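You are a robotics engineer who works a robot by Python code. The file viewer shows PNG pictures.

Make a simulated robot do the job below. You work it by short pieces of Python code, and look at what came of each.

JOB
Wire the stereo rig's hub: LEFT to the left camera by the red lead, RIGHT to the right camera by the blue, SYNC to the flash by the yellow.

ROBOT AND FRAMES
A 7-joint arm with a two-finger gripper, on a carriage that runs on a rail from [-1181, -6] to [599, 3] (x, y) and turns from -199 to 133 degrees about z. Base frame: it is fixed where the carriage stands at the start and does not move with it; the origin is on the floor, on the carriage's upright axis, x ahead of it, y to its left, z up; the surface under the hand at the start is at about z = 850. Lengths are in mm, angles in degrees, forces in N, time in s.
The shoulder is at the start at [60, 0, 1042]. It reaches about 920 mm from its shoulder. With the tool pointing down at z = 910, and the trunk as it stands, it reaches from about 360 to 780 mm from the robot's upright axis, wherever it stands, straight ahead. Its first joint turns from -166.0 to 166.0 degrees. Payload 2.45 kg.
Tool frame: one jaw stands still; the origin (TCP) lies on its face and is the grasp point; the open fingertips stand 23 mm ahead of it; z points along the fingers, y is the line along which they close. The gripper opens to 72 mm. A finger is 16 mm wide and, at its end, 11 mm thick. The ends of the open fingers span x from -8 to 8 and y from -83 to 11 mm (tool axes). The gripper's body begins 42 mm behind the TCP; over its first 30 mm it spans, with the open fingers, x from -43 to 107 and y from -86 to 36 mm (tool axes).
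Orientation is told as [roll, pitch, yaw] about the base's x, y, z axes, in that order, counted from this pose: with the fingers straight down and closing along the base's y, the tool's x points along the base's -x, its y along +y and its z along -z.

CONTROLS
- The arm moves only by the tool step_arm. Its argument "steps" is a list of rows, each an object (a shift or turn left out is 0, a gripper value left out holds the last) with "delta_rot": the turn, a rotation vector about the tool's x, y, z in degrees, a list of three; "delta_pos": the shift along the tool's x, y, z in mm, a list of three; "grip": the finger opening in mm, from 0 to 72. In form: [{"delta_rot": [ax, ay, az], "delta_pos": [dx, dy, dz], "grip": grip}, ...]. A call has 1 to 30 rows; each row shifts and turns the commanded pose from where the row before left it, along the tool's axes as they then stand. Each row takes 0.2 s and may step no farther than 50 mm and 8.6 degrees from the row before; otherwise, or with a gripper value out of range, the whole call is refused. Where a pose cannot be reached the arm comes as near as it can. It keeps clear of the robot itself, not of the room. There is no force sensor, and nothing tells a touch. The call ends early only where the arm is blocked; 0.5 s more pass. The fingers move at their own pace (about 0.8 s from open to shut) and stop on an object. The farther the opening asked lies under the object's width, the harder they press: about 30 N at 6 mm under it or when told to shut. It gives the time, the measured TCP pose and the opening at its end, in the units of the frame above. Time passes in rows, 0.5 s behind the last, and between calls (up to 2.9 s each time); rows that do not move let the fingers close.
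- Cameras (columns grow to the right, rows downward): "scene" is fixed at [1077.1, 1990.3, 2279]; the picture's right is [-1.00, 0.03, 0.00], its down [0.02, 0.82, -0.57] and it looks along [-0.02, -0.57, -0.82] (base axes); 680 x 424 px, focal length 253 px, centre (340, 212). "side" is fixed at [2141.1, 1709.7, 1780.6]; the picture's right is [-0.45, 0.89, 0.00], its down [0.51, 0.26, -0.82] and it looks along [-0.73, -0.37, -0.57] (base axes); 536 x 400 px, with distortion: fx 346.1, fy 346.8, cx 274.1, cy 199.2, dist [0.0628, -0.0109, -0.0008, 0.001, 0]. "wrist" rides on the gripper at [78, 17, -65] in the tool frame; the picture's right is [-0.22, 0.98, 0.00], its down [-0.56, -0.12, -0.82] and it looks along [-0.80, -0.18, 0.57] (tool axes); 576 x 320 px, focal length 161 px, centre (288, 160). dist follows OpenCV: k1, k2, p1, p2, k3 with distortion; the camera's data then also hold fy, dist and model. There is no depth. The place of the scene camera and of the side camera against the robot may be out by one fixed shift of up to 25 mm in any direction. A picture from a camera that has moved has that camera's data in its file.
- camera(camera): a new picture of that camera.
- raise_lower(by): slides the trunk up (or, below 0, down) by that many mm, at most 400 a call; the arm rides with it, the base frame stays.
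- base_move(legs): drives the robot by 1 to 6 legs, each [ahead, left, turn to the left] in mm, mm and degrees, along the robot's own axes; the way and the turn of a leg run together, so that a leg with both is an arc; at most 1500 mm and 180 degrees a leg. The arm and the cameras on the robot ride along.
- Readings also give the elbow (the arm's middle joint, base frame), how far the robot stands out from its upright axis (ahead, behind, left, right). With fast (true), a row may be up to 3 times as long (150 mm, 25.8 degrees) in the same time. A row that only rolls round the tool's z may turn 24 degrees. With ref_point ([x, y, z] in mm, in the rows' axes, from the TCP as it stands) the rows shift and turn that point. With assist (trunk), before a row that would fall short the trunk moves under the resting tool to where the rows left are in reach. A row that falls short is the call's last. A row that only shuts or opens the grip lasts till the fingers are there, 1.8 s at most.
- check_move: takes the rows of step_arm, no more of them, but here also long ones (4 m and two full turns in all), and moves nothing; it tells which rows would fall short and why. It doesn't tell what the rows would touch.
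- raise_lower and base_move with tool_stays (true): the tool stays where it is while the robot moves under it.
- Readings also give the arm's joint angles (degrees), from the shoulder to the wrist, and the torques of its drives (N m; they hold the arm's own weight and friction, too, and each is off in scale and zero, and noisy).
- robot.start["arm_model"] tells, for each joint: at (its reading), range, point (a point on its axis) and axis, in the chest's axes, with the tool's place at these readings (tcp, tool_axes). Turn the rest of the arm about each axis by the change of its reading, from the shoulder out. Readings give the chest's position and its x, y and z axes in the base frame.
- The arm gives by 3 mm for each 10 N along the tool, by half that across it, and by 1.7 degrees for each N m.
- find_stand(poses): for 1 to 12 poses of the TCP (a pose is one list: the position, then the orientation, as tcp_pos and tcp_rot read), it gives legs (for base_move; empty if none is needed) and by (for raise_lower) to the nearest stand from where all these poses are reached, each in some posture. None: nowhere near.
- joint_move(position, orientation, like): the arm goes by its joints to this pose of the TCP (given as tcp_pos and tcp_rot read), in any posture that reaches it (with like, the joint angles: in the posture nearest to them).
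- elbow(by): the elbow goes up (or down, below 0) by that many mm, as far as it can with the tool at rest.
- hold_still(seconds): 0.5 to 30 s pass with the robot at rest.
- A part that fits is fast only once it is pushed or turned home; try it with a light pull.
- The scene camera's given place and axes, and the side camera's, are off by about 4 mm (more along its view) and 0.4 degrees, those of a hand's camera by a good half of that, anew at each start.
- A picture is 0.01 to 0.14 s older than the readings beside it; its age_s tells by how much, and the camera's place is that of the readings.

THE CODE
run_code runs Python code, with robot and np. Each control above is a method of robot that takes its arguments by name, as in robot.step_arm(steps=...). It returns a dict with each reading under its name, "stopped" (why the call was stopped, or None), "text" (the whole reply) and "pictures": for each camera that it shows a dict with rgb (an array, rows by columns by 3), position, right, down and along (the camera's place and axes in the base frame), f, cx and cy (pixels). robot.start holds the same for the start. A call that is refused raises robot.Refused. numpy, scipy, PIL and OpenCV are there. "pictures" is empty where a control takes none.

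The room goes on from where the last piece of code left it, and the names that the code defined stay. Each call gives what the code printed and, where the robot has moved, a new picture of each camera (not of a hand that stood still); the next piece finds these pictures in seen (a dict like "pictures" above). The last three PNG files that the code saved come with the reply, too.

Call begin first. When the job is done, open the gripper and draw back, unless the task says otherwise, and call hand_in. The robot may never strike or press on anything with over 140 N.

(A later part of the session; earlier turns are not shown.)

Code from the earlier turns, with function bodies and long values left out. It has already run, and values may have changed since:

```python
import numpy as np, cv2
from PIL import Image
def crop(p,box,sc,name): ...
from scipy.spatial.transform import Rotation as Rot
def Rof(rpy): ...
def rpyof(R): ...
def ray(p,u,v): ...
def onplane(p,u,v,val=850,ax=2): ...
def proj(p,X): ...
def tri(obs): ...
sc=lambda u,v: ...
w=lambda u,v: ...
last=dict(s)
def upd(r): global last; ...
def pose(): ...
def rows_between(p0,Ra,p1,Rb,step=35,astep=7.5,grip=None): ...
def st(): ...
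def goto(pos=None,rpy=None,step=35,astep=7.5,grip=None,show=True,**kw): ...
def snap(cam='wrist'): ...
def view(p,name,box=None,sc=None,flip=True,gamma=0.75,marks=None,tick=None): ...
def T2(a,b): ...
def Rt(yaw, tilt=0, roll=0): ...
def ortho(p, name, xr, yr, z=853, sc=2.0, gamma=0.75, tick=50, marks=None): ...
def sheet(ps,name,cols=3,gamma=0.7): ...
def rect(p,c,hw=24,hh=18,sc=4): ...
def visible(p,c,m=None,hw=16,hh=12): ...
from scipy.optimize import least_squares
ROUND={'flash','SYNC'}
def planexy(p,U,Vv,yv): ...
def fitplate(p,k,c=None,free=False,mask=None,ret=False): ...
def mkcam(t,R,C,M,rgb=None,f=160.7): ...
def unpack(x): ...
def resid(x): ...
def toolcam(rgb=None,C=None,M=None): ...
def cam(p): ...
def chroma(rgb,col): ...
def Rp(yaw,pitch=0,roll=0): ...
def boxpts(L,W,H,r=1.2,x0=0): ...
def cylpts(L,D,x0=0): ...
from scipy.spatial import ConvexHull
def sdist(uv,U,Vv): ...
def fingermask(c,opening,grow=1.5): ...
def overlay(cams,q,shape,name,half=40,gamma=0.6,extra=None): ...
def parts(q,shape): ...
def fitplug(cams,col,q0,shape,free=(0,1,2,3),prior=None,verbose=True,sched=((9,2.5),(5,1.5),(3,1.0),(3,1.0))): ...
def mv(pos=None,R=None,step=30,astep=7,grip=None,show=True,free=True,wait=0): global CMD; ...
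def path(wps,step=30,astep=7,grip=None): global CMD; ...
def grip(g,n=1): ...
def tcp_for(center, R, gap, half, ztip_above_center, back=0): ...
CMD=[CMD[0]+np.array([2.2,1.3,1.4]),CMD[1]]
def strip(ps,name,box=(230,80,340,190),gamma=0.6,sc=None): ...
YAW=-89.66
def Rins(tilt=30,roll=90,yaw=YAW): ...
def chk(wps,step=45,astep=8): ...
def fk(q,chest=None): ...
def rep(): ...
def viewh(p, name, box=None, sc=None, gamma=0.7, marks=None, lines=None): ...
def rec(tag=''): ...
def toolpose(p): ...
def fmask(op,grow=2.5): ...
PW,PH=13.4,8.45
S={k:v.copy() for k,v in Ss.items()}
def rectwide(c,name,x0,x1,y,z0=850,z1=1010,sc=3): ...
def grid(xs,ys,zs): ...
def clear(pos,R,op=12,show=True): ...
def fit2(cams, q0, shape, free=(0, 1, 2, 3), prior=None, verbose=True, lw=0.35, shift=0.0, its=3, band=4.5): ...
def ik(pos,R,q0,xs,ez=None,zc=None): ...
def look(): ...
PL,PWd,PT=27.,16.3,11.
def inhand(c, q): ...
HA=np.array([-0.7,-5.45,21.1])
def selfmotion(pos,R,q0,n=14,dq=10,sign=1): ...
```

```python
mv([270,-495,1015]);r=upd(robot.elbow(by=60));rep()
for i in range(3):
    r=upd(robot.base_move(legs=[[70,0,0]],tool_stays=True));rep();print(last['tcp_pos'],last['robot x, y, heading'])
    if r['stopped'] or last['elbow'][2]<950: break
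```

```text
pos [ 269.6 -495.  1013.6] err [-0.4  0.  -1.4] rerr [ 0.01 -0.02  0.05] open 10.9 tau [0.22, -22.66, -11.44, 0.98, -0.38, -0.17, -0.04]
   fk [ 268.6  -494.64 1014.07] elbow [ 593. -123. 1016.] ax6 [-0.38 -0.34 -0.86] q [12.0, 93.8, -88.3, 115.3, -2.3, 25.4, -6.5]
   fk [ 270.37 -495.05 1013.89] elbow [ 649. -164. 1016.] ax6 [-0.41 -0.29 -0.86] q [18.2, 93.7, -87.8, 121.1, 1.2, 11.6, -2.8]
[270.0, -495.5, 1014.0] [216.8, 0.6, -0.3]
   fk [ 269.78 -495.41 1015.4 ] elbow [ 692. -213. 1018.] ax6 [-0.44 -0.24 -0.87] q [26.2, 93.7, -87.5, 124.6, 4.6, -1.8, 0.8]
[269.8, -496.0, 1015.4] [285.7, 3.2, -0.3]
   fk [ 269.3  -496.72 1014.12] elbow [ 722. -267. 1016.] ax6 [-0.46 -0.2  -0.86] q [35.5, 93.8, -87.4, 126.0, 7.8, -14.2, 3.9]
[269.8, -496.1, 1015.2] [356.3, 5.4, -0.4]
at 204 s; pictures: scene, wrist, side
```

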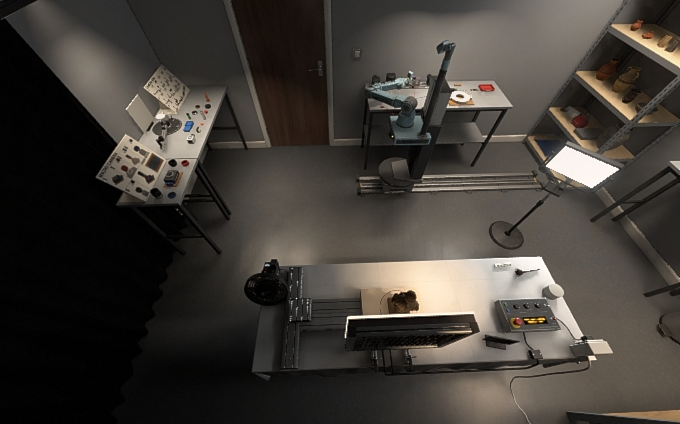

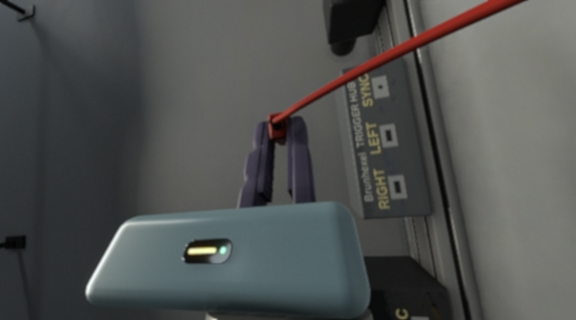

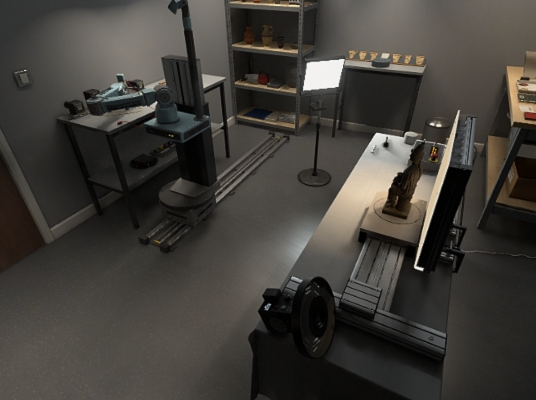

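```python
r=upd(robot.elbow(by=190));rep()
r=upd(robot.base_move(legs=[[-90,0,0]],tool_stays=True));rep();print(pose()[0]-CMD[0])
AX=np.array([np.cos(np.radians(YAW)),np.sin(np.radians(YAW)),0]);LAT=np.array([-AX[1],AX[0],0]);print(AX,LAT)
def tcp_ins(k,H,R,gap,L=27.):
    # gap: distance of the plug body's front face from the panel
    return S[k]-AX*(gap+L/2)-R@H
RI=Rins();pA=tcp_ins('LEFT',HA,RI,0);print(pA);clear(pA,RI)
mv(tcp_ins('LEFT',HA,RI,45)+[0,0,60],RI,step=20);rep()
mv(tcp_ins('LEFT',HA,RI,30)+[0,0,28],RI,step=12);rep();I1=look();viewh(I1,'a.png',(200,20,400,260));
```

```text
fk [ 268.97 -496.42 1014.78] elbow [ 665. -283. 1200.] ax6 [-0.04 -0.92 -0.39] q [43.3, 65.1, -62.6, 126.0, 75.4, -43.6, -63.3]
   fk [ 269.72 -497.28 1015.52] elbow [ 632. -226. 1193.] ax6 [ 0.   -1.   -0.09] q [30.9, 66.3, -63.6, 123.7, 97.6, -39.9, -83.7]
[ 1.68 -0.5   0.68]
[ 0.01 -1.    0.  ] [1.   0.01 0.  ]
[ 269.75 -574.1   905.99]
clear [('body', 'hub', 8.5), ('body', 'rail', 7.0), ('wrist', 'table', 10.7), ('fingers', 'hub', 5.9), ('fingers', 'rail', 13.7)]
pos [ 270.2 -530.4  965.8] err [ 0.72 -1.3  -0.19] rerr [-0.05  0.09  0.06] open 10.9 tau [-0.15, -24.68, -9.89, -2.27, 0.03, -0.58, -0.03]
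   fk [ 269.49 -531.94  966.07] elbow [ 627. -257. 1146.] ax6 [ 0.01 -1.   -0.07] q [35.4, 72.9, -59.6, 115.9, 103.4, -40.1, -85.2]
pos [ 269.6 -543.9  933.5] err [ 0.03  0.2  -0.49] rerr [-0.05  0.09  0.06] open 10.9 tau [0.2, -25.17, -9.45, -2.03, 0.1, -0.65, -0.14]
   fk [ 268.58 -545.42  933.95] elbow [ 623. -271. 1118.] ax6 [ 0.01 -1.   -0.07] q [37.5, 76.8, -57.4, 111.9, 106.7, -40.9, -85.4]
at 211 s; pictures: scene, wrist, side, a.png
```

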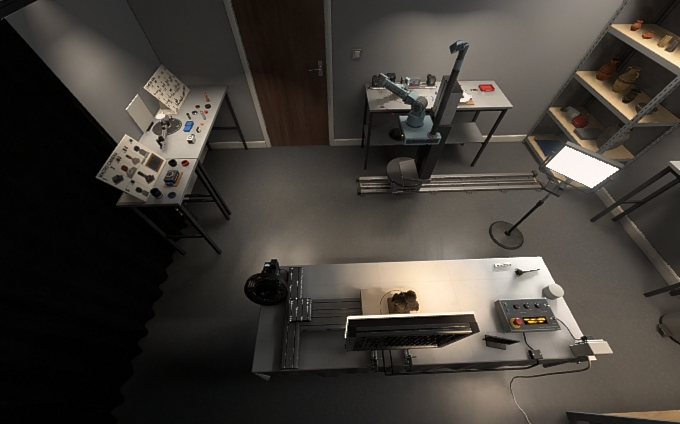

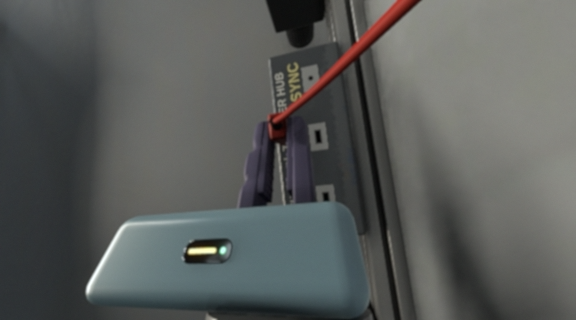

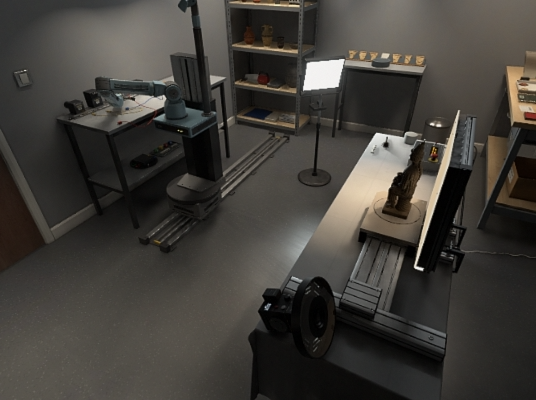

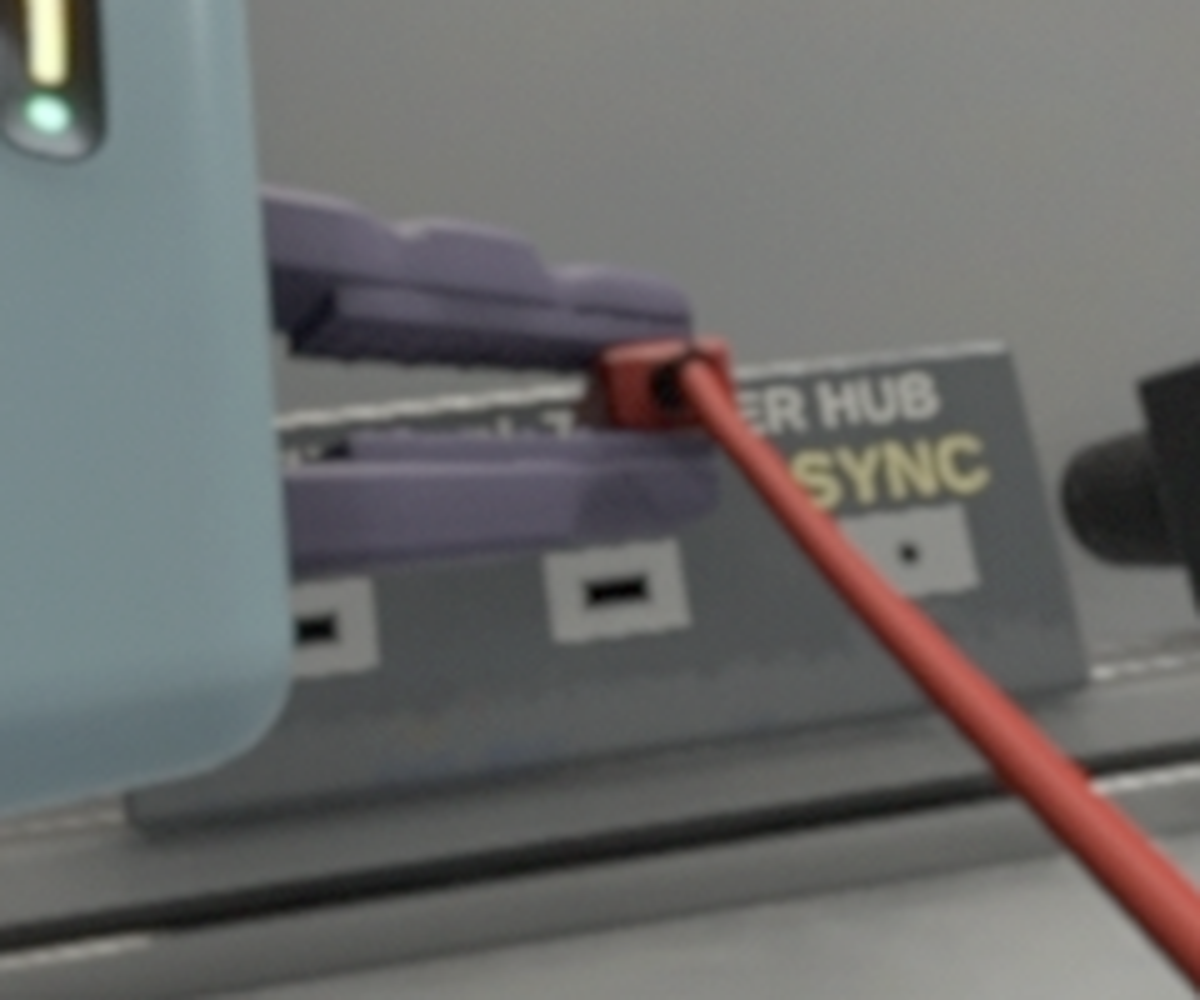

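```python
def hull(c,P_):
    uv=proj(c,P_);return uv[ConvexHull(uv).vertices]
def plug_lines(c,H,Rh,shape='box',dims=None):
    q=np.array([0,0,0,0,0,0,*(dims or (PL,PWd,PT))],float);out=[]
    Rw=c['Rt']@Rh;cw=c['t']+c['Rt']@H;Ps=parts(q,shape)
    out.append((hull(c,Ps[0]@Rw.T+cw),'lime'));out.append((hull(c,Ps[1]@Rw.T+cw),'cyan'))
    if shape=='box':
        out.append((proj(c,np.array([(-q[6]/2,a*q[7]/2,b*q[8]/2) for a,b in((1,1),(1,-1),(-1,-1),(-1,1))])@Rw.T+cw),'lime'))
    return out
def sock_lines(c,k):
    h=(2.2,2.2) if k in ROUND else (6.6,2.7)
    return [(proj(c,S[k]+np.array([(a*w,0,b*hh) for a,b in((1,1),(1,-1),(-1,-1),(-1,1))])),'magenta') for w,hh in((PW,PH),h)]
def RhTilt(t):
    a=np.radians(t);x=np.array([-np.cos(a),0,np.sin(a)]);z=np.array([0,-1.,0]);return np.array([x,np.cross(z,x),z]).T
def colormask(c):
    m=(chroma(c['rgb'],'red')>0.3)|(chroma(c['rgb'],'blue')>0.3)|(chroma(c['rgb'],'yellow')>0.6)
    return cv2.dilate(m.astype(np.uint8),np.ones((5,5),np.uint8))>0
def visoff(c,ks=None,minvis=0.6,verbose=True):
    m=fmask(c['open'])|colormask(c);out=[]
    for k in (ks or S):
        Pn=S[k]+grid(np.linspace(-PW,PW,9),(0,),np.linspace(-PH,PH,7))
        if ((Pn-c['position'])@c['along']).min()<20 or np.linalg.norm(c['position']-S[k])>260: continue
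        uv=proj(c,Pn)
        if uv.min()<3 or uv[:,0].max()>572 or uv[:,1].max()>316: continue
        fr=1-m[uv[:,1].astype(int),uv[:,0].astype(int)].mean()
        if fr<minvis: continue
        uv,q,e=fitplate(c,k,mask=m)
        if verbose: print('   plate',k,'vis',round(fr,2),'off',q[:2],'e',round(e,3))
        if e<0.12: out.append(q[:2])
    return np.mean(out,0) if out else None
def status(c,k,H,L=27.,**kw):
    o=visoff(c,**kw);t=c['t'].copy()
    if o is not None: t=t-[o[0],0,o[1]]
    f=lambda t:(lambda d:np.array([d@LAT,d[2],-(d@AX)-L/2]))(t+c['Rt']@H-S[k])
    print('lat,up,gap: read',f(c['t']),'vis',f(t) if o is not None else None,'fk',f(c['fk'][0]),'cmd',f(CMD[0]),'tau',c['tau'])
    return f(t)
RH=RhTilt(30)
status(I1,'LEFT',HA)
viewh(I1,'a.png',(255,100,335,165),lines=plug_lines(I1,HA,RH)+sock_lines(I1,'LEFT'));
```

```text
plate LEFT vis 0.94 off [0.02 0.43] e 0.066
   plate SYNC vis 0.63 off [0.11 0.35] e 0.042
lat,up,gap: read [ 0.21 26.41 30.18] vis [ 0.14 26.02 30.18] fk [-0.98 27.98 28.68] cmd [ 0.02 27.92 30.03] tau [  0.2  -25.17  -9.45  -2.03   0.1   -0.65  -0.14]
at 211 s; pictures: a.png
```

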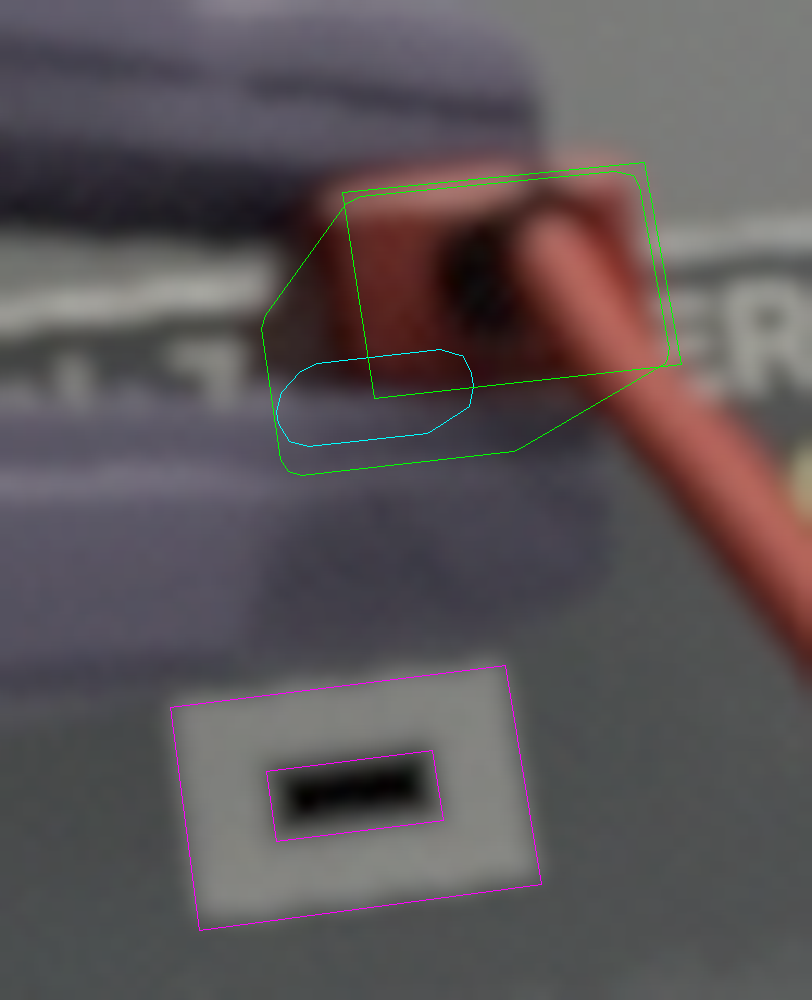

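```python
HA=np.array([-0.9,-5.8,20.8])
mv(tcp_ins('LEFT',HA,RI,24)+[0,0,12],RI,step=8,free=False);status(look(),'LEFT',HA)
mv(tcp_ins('LEFT',HA,RI,20)+[0,0,1],RI,step=5,free=False);status(look(),'LEFT',HA)
mv(tcp_ins('LEFT',HA,RI,15)+[0,0,1],RI,step=5,free=False);I2=look();status(I2,'LEFT',HA);rep()
viewh(I2,'a.png',(250,50,340,170),lines=plug_lines(I2,HA,RH)+sock_lines(I2,'LEFT')+sock_lines(I2,'SYNC'));
```

```text
pos [ 270.1 -550.3  916.9] err [ 0.85 -0.22 -0.74] rerr [-0.05  0.09  0.06] open 10.9 tau [0.26, -24.58, -9.6, -2.46, 0.11, -0.63, -0.12]
   plate SYNC vis 0.97 off [0.47 0.22] e 0.042
lat,up,gap: read [ 0.27 10.97 23.44] vis [-0.2  10.75 23.44] fk [-0.93 12.44 22.53] cmd [ 0.02 12.02 23.98] tau [  0.26 -24.58  -9.6   -2.46   0.11  -0.63  -0.12]
pos [ 270.4 -555.6  904.7] err [ 1.13 -1.52 -1.94] rerr [-0.05  0.09  0.06] open 10.9 tau [0.27, -25.54, -9.87, -1.98, 0.1, -0.67, -0.13]
   plate SYNC vis 1.0 off [ 0.34 -0.43] e 0.042
lat,up,gap: read [ 1.4  -0.7  18.52] vis [ 1.06 -0.28 18.53] fk [ 0.    1.55 17.34] cmd [ 0.02  1.03 19.98] tau [  0.27 -25.54  -9.87  -1.98   0.1   -0.67  -0.13]
pos [ 270.7 -558.8  906.9] err [1.4  0.28 0.26] rerr [0.   0.   0.06] open 10.9 tau [-0.28, -25.83, -9.95, -2.25, -0.07, -0.6, -0.04]
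   plate SYNC vis 1.0 off [0.46 0.91] e 0.042
lat,up,gap: read [ 1.04  0.5  14.83] vis [ 0.58 -0.4  14.83] fk [-0.4   2.02 12.87] cmd [ 0.02  1.01 14.98] tau [ -0.28 -25.83  -9.95  -2.25  -0.07  -0.6   -0.04]
   fk [ 268.9  -561.19  907.65] elbow [ 615. -284. 1097.] ax6 [ 0.01 -1.   -0.05] q [39.7, 79.6, -55.4, 107.3, 110.3, -42.3, -86.9]
at 214 s; pictures: scene, wrist, side, a.png
```

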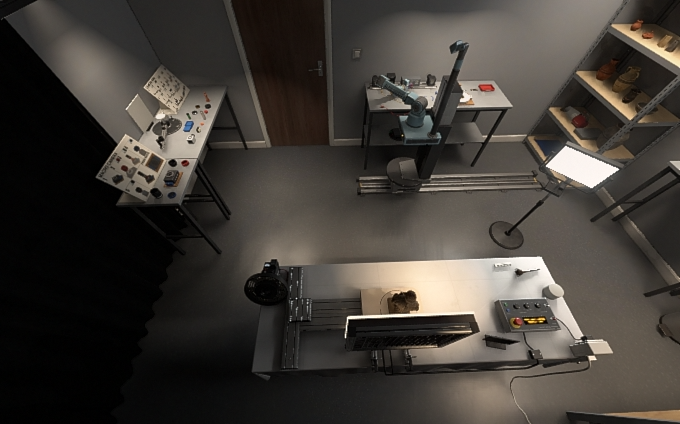

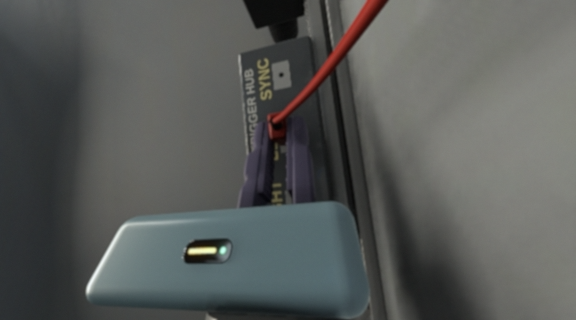

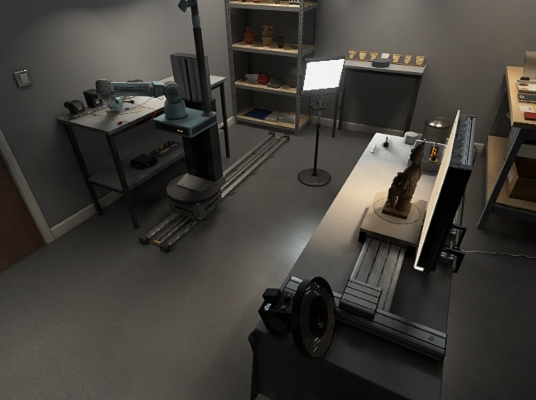

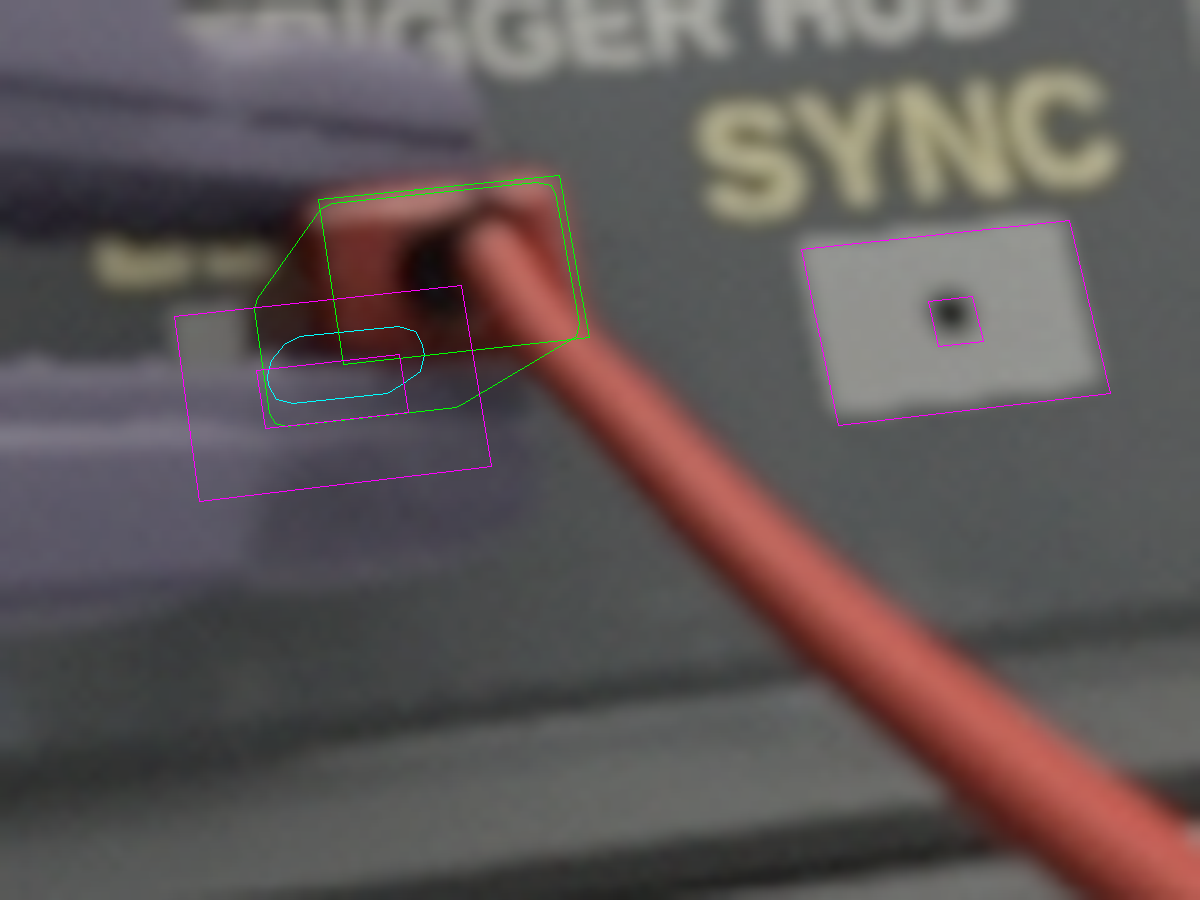

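```python
def force(tau,tau0,q,H):
    t,R,pts,axs=fk(q);p=t+R@H
    J=np.array([np.cross(a,(p-o_)/1000) for a,o_ in zip(axs,pts)])
    w=1/np.array([.6,.6,.5,.5,.15,.15,.1])
    return np.linalg.lstsq(J*w[:,None],(np.array(tau)-tau0)*w,rcond=None)[0]  # force that the hand exerts
def push(k,H,R,gaps,off,tau0,L=27.,fmax=30,pics=None):
    for g in gaps:
        mv(tcp_ins(k,H,R,g,L)+LAT*off[0]+[0,0,off[1]],R,step=3,free=False,show=False)
        c=look();F=force(c['tau'],tau0,c['q'],H);o=visoff(c,verbose=False)
        f=lambda t:(lambda d:np.array([d@LAT,d[2],-(d@AX)-L/2]))(t+c['Rt']@H-S[k])
        print('cmd gap',g,'read',f(c['t']),'vis',None if o is None else f(c['t']-[o[0],0,o[1]])[:2],'fk',f(c['fk'][0]),'F lat,up,push',np.array([F@LAT,F[2],F@AX]).round(1),'open',c['open'])
        if pics is not None: pics.append(c)
        if np.linalg.norm(F)>fmax: print('force limit');break
    return c
tau0=I2['tau'];PI=[]
c=push('LEFT',HA,RI,[13,11,9,7,5,3],(-0.4,1.2),tau0,pics=PI,fmax=20)
Image.fromarray(np.hstack([viewh(p,None,(255,100,315,160),5) for p in PI])).save('a.png')
```

```text
cmd gap 13 read [ 0.22 -0.31 12.65] vis [ 0.75 -0.47] fk [-0.2   1.5  10.88] F lat,up,push [-0.5  0.1 -0.5] open 10.9
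cmd gap 11 read [ 0.48  0.37 10.22] vis [0.39 0.08] fk [-0.    1.48  9.05] F lat,up,push [-0.7 -0.7  0.5] open 10.9
cmd gap 9 read [0.85 0.55 9.34] vis [ 0.35 -0.09] fk [-0.51  1.68  7.74] F lat,up,push [-0.3 -2.1  2.8] open 10.9
cmd gap 7 read [-0.87  0.6   8.01] vis [ 0.05 -0.03] fk [-0.49  2.28  6.3 ] F lat,up,push [ 0.8 -0.7  4.9] open 10.9
cmd gap 5 read [-0.09 -0.41  6.68] vis [-0.14 -0.16] fk [-0.67  2.03  5.1 ] F lat,up,push [-0.2 -2.3  8.1] open 10.9
cmd gap 3 read [0.63 0.61 6.05] vis [ 0.18 -0.17] fk [-0.39  1.34  4.63] F lat,up,push [ 1.  -0.5 12.3] open 10.9
at 216 s; pictures: scene, wrist, side, a.png
```

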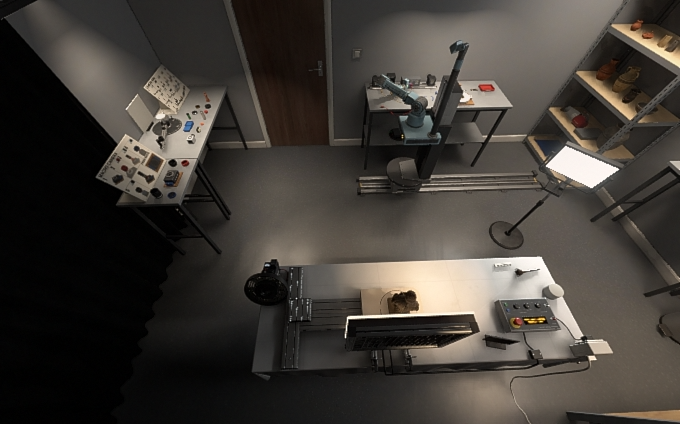

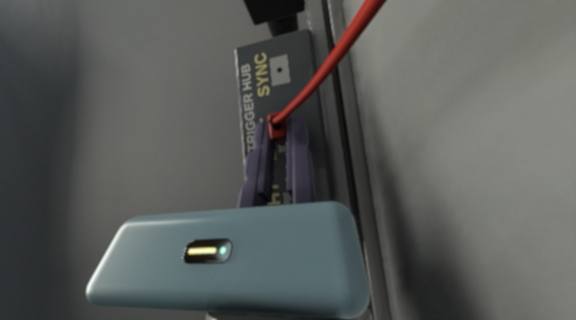

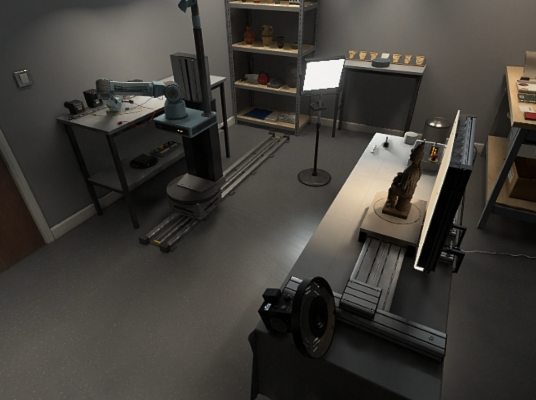

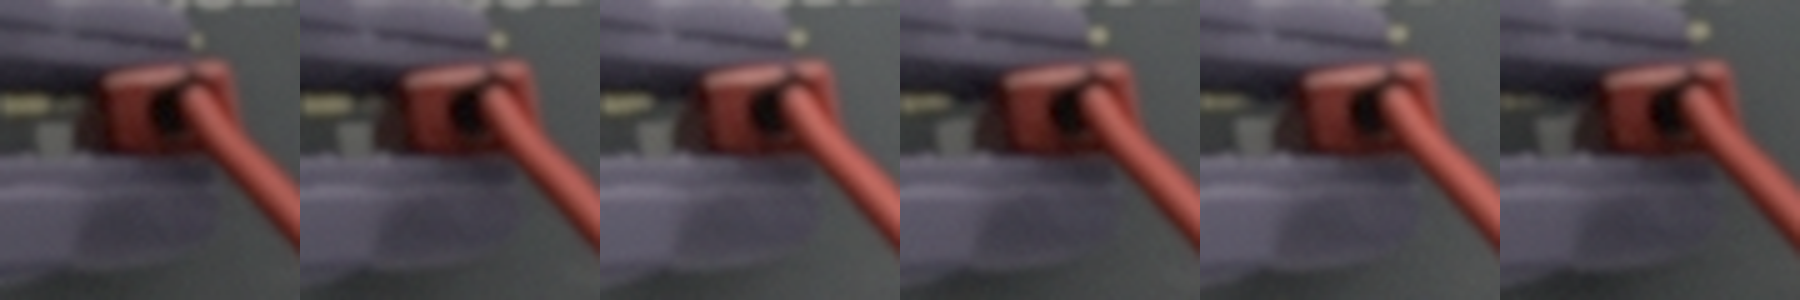

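```python
PI=[]
c=push('LEFT',HA,RI,[1.5,0,-1.5,-3,-4.5],(-0.4,1.2),tau0,pics=PI,fmax=28)
Image.fromarray(np.hstack([viewh(p,None,(255,100,315,160),5) for p in PI])).save('a.png')
```

```text
cmd gap 1.5 read [-0.66  0.38  4.08] vis [ 0.07 -0.16] fk [0.38 0.53 2.94] F lat,up,push [ 1.9 -0.4 11. ] open 10.9
cmd gap 0 read [-0.33  0.34  2.38] vis [ 0.11 -0.24] fk [0.31 0.28 0.98] F lat,up,push [-0.4 -2.5 10.1] open 10.9
cmd gap -1.5 read [-0.01 -0.25  1.43] vis [ 0.06 -0.23] fk [0.45 1.17 0.41] F lat,up,push [ 0.2 -3.5 13.6] open 10.9
cmd gap -3 read [ 0.53 -0.    1.85] vis [ 0.35 -0.24] fk [0.33 0.65 0.53] F lat,up,push [-0.1 -3.3 19.4] open 10.9
cmd gap -4.5 read [0.54 0.02 1.87] vis [ 0.41 -0.23] fk [-0.19  1.16  0.17] F lat,up,push [ 0.  -1.1 22.8] open 10.9
at 219 s; pictures: scene, wrist, side, a.png
```

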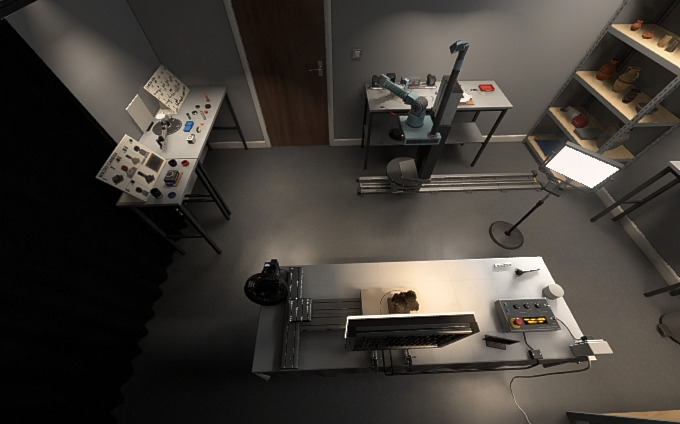

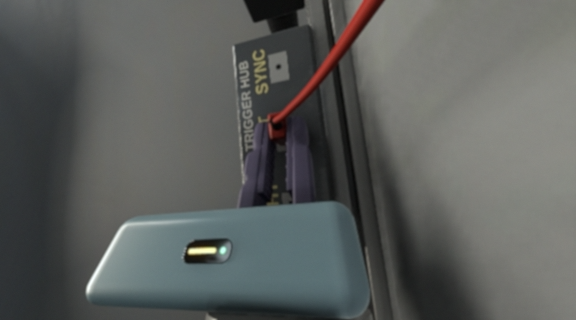

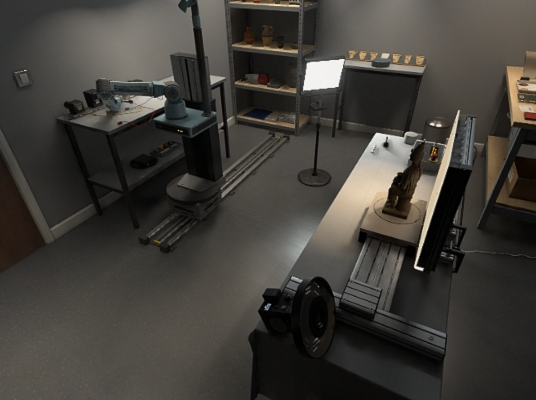

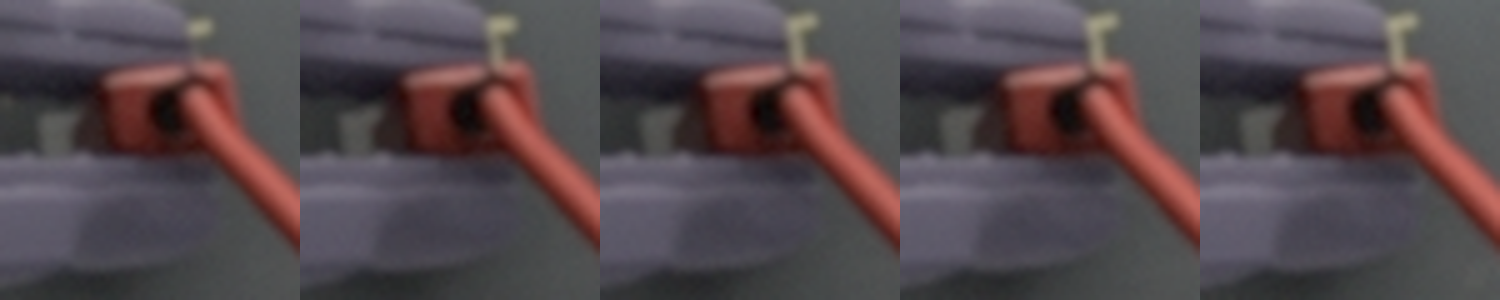

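```python
c=push('LEFT',HA,RI,[-1,1,2.5,3.5,1.5],(-0.2,1.0),tau0,fmax=28)
grip(22,1)
mv(CMD[0]+[0,0,-1.5],free=False,show=False)
mv(CMD[0]-RI[:,2]*22,step=6,free=False);J1=look()
mv(CMD[0]-RI[:,2]*15+[0,0,20],step=10);J2=look()
Image.fromarray(np.hstack([viewh(p,None,(240,50,360,170),6) for p in(J1,J2)])).save('a.png')
```

```text
cmd gap -1 read [ 0.14 -0.3   1.06] vis [-0.3  -0.04] fk [0.24 1.3  0.26] F lat,up,push [ 2.5 -0.9  7.3] open 10.9
cmd gap 1 read [-0.01 -0.49  1.81] vis [ 0.28 -0.16] fk [-0.72  1.3   1.72] F lat,up,push [ 3.2 -0.4  1.1] open 10.9
cmd gap 2.5 read [ 0.1  -0.85  1.49] vis [-0.02 -0.11] fk [0.01 0.94 1.71] F lat,up,push [ 3.8 -0.1 -1.5] open 10.9
cmd gap 3.5 read [ 0.07 -0.92  1.54] vis [-0.05 -0.05] fk [-0.65  1.38  1.51] F lat,up,push [ 4.  -0.2 -3.9] open 10.9
cmd gap 1.5 read [ 0.01 -0.92  1.57] vis [ 0.04 -0.09] fk [0.42 0.91 1.47] F lat,up,push [-1.3 -0.3  6.1] open 10.9
opening 21.4 [269.7, -574.1, 906.5]
pos [ 289.3 -561.   905.5] err [1.13 0.47 0.36] rerr [-0.1   0.17 -0.14] open 21.4 tau [-0.34, -25.97, -9.28, -1.82, 0.09, -0.67, 0.01]
pos [ 302.5 -554.8  923.6] err [ 1.39 -0.91 -1.54] rerr [-0.05  0.09 -0.04] open 21.4 tau [-0.53, -26.16, -9.27, -2.29, 0.04, -0.7, -0.1]
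at 225 s; pictures: scene, wrist, side, a.png
```

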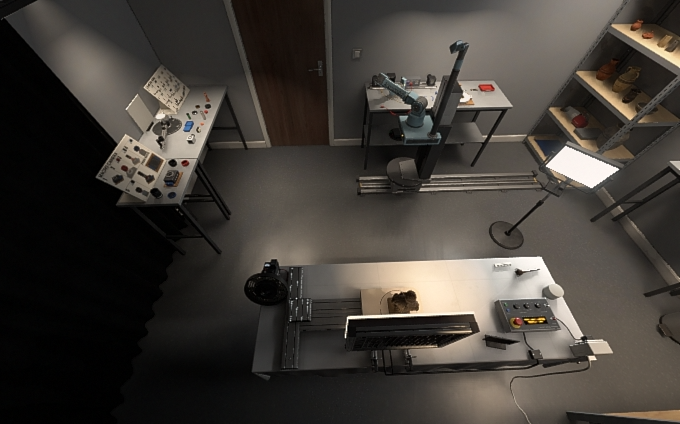

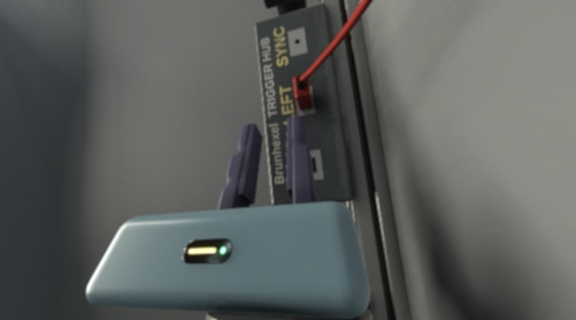

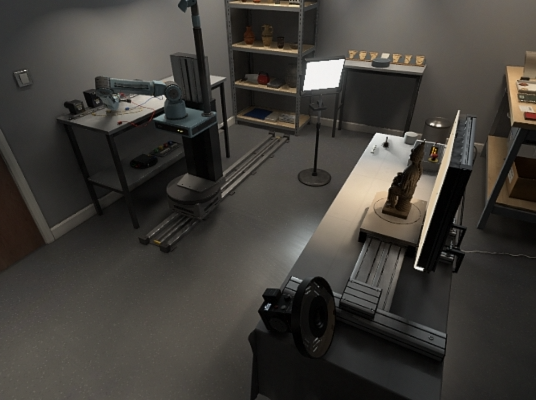

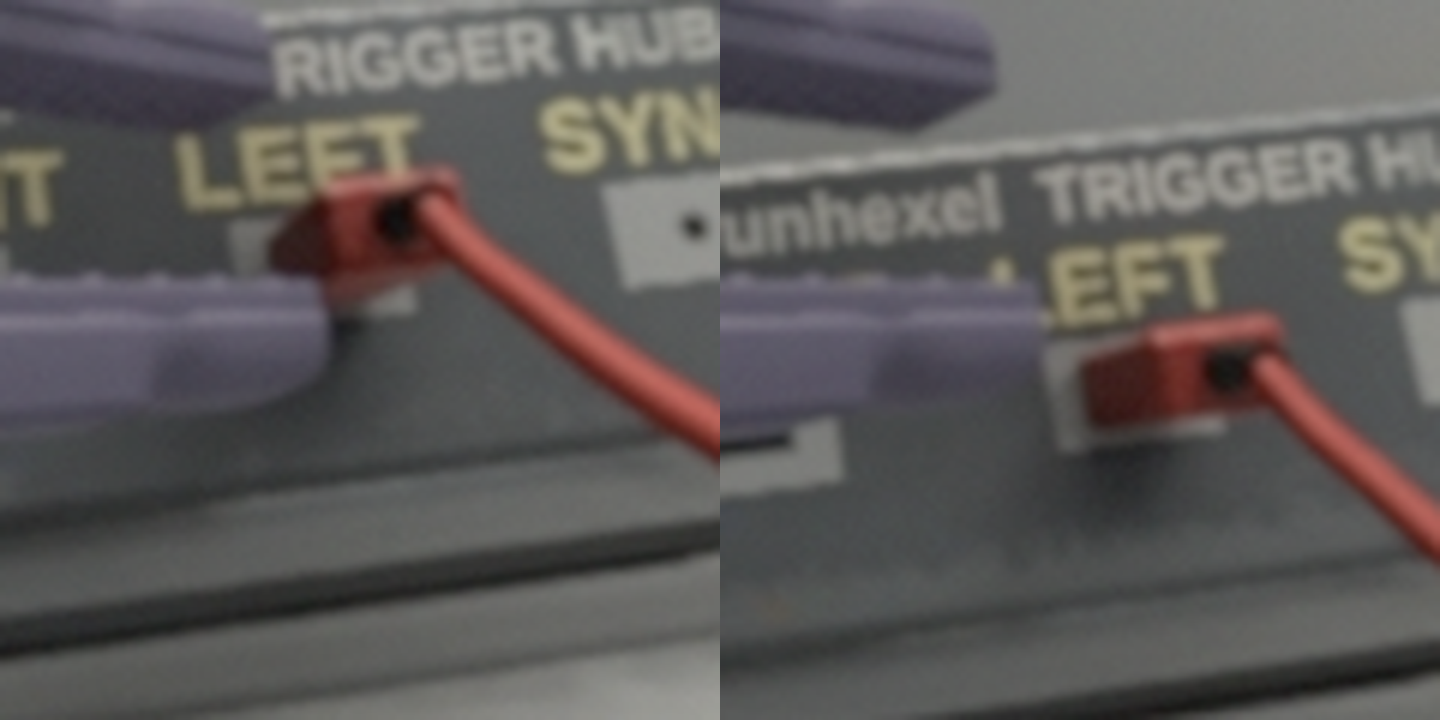

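```python
mv([325,-530,980],step=20);mv([330,-490,1030]);rep()
for rl,tl in((60,25),(30,15),(0,0)):
    mv(None,Rins(tl,rl),astep=5);rep()
    if last['elbow'][2]<1100: break
```

```text
pos [ 325.7 -531.7  979.8] err [ 0.7 -1.7 -0.2] rerr [-0.04  0.07 -0.03] open 21.4 tau [0.27, -24.19, -9.02, -4.06, 0.0, -0.68, -0.09]
pos [ 328.  -490.  1028.9] err [-2.   0.  -1.1] rerr [-0.03  0.06 -0.13] open 21.4 tau [0.12, -22.18, -8.6, -4.92, -0.03, -0.67, -0.1]
   fk [ 328.86 -489.41 1030.39] elbow [ 640. -186. 1225.] ax6 [ 0.   -1.    0.09] q [25.5, 60.8, -60.2, 121.4, 112.4, -47.9, -96.0]
pos [ 330.1 -490.  1030.5] err [0.5  0.   0.72] rerr [ 0.03 -0.07  0.19] open 21.4 tau [0.01, -20.12, -6.14, -7.63, -0.33, -0.29, -0.05]
   fk [ 329.53 -489.08 1031.21] elbow [ 548. -182. 1333.] ax6 [-0.24 -0.95  0.21] q [33.5, 41.3, -50.5, 118.9, 125.9, -40.0, -111.0]
pos [ 329.8 -488.8 1030.4] err [0.1  1.2  0.48] rerr [0.03 0.14 0.2 ] open 21.4 tau [-0.72, -20.85, -2.27, -10.53, -0.24, -0.1, -0.06]
   fk [ 329.21 -489.62 1029.77] elbow [ 420. -192. 1391.] ax6 [-0.69 -0.72  0.03] q [60.0, 26.7, -23.8, 112.8, 154.4, -42.5, -135.6]
pos [ 330.3 -490.8 1031.2] err [ 0.58 -1.04  1.18] rerr [-0.1   0.1   0.06] open 21.4 tau [-0.12, -20.83, 5.24, -9.87, -0.09, 0.14, -0.09]
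   fk [ 330.77 -489.61 1030.58] elbow [ 197. -229. 1355.] ax6 [-0.55 -0.67 -0.5 ] q [126.1, 37.1, 54.1, 102.9, 163.8, -68.7, -129.9]
at 233 s; pictures: scene, wrist, side
```

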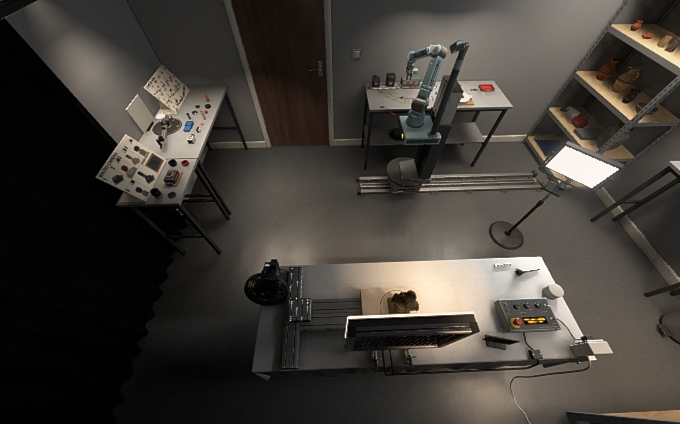

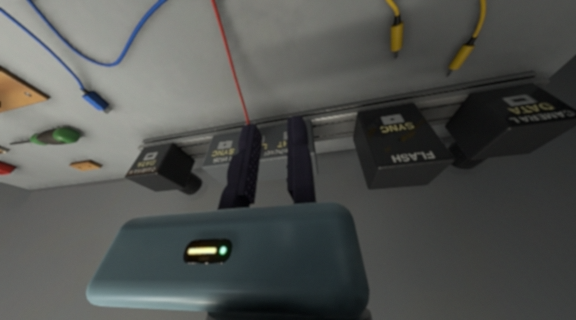

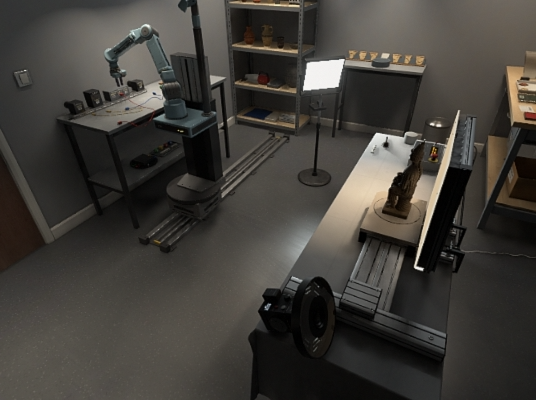

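```python
mv([340,-400,1130]);rep()
def jmove(pos,R,like):
    global CMD
    r=upd(robot.joint_move(position=list(map(float,pos)),orientation=rpyof(R).tolist(),like=like));CMD=[np.array(pos,float),R];rep();print(pose()[0]-CMD[0])
jmove([380,-380,1130],Rt(-90,-35),[48,25,-42,104,-20,115,-48])
mv([400,-370,1100],Rt(-90,-40),grip=72,wait=2);W5=look();ortho(W5,'b.png',(0,720),(-640,-180));view(W5,'a.png');
```

```text
pos [ 340.  -420.  1107.3] err [  0.  -20.  -22.7] rerr [ 0.02  0.08 -0.05] open 21.4 tau [-0.13, -16.28, 6.3, -10.19, 0.06, 0.03, -0.07]
   fk [ 339.35 -419.52 1107.43] elbow [ 137. -174. 1359.] ax6 [-0.31 -0.81 -0.5 ] q [145.7, 38.7, 86.4, 109.8, 164.1, -86.2, -111.2]
   fk [ 380.23 -379.44 1129.78] elbow [ 439. -182. 1391.] ax6 [ 0.51 -0.29 -0.81] q [51.1, 27.8, -45.7, 97.9, -27.2, 120.6, -53.8]
[ 0.3 -1.3 -0.4]
pos [ 399.7 -369.5 1101.3] err [-0.3  0.5  1.3] rerr [ 0.1  -0.08  0.14] open 71.9 tau [-0.02, -20.68, -3.81, -9.94, -0.08, 0.44, 0.08]
a.png box [0, 0, 576, 320] sc 2.431 size (1400, 777)
at 242 s; pictures: scene, wrist, side, b.png, a.png
```

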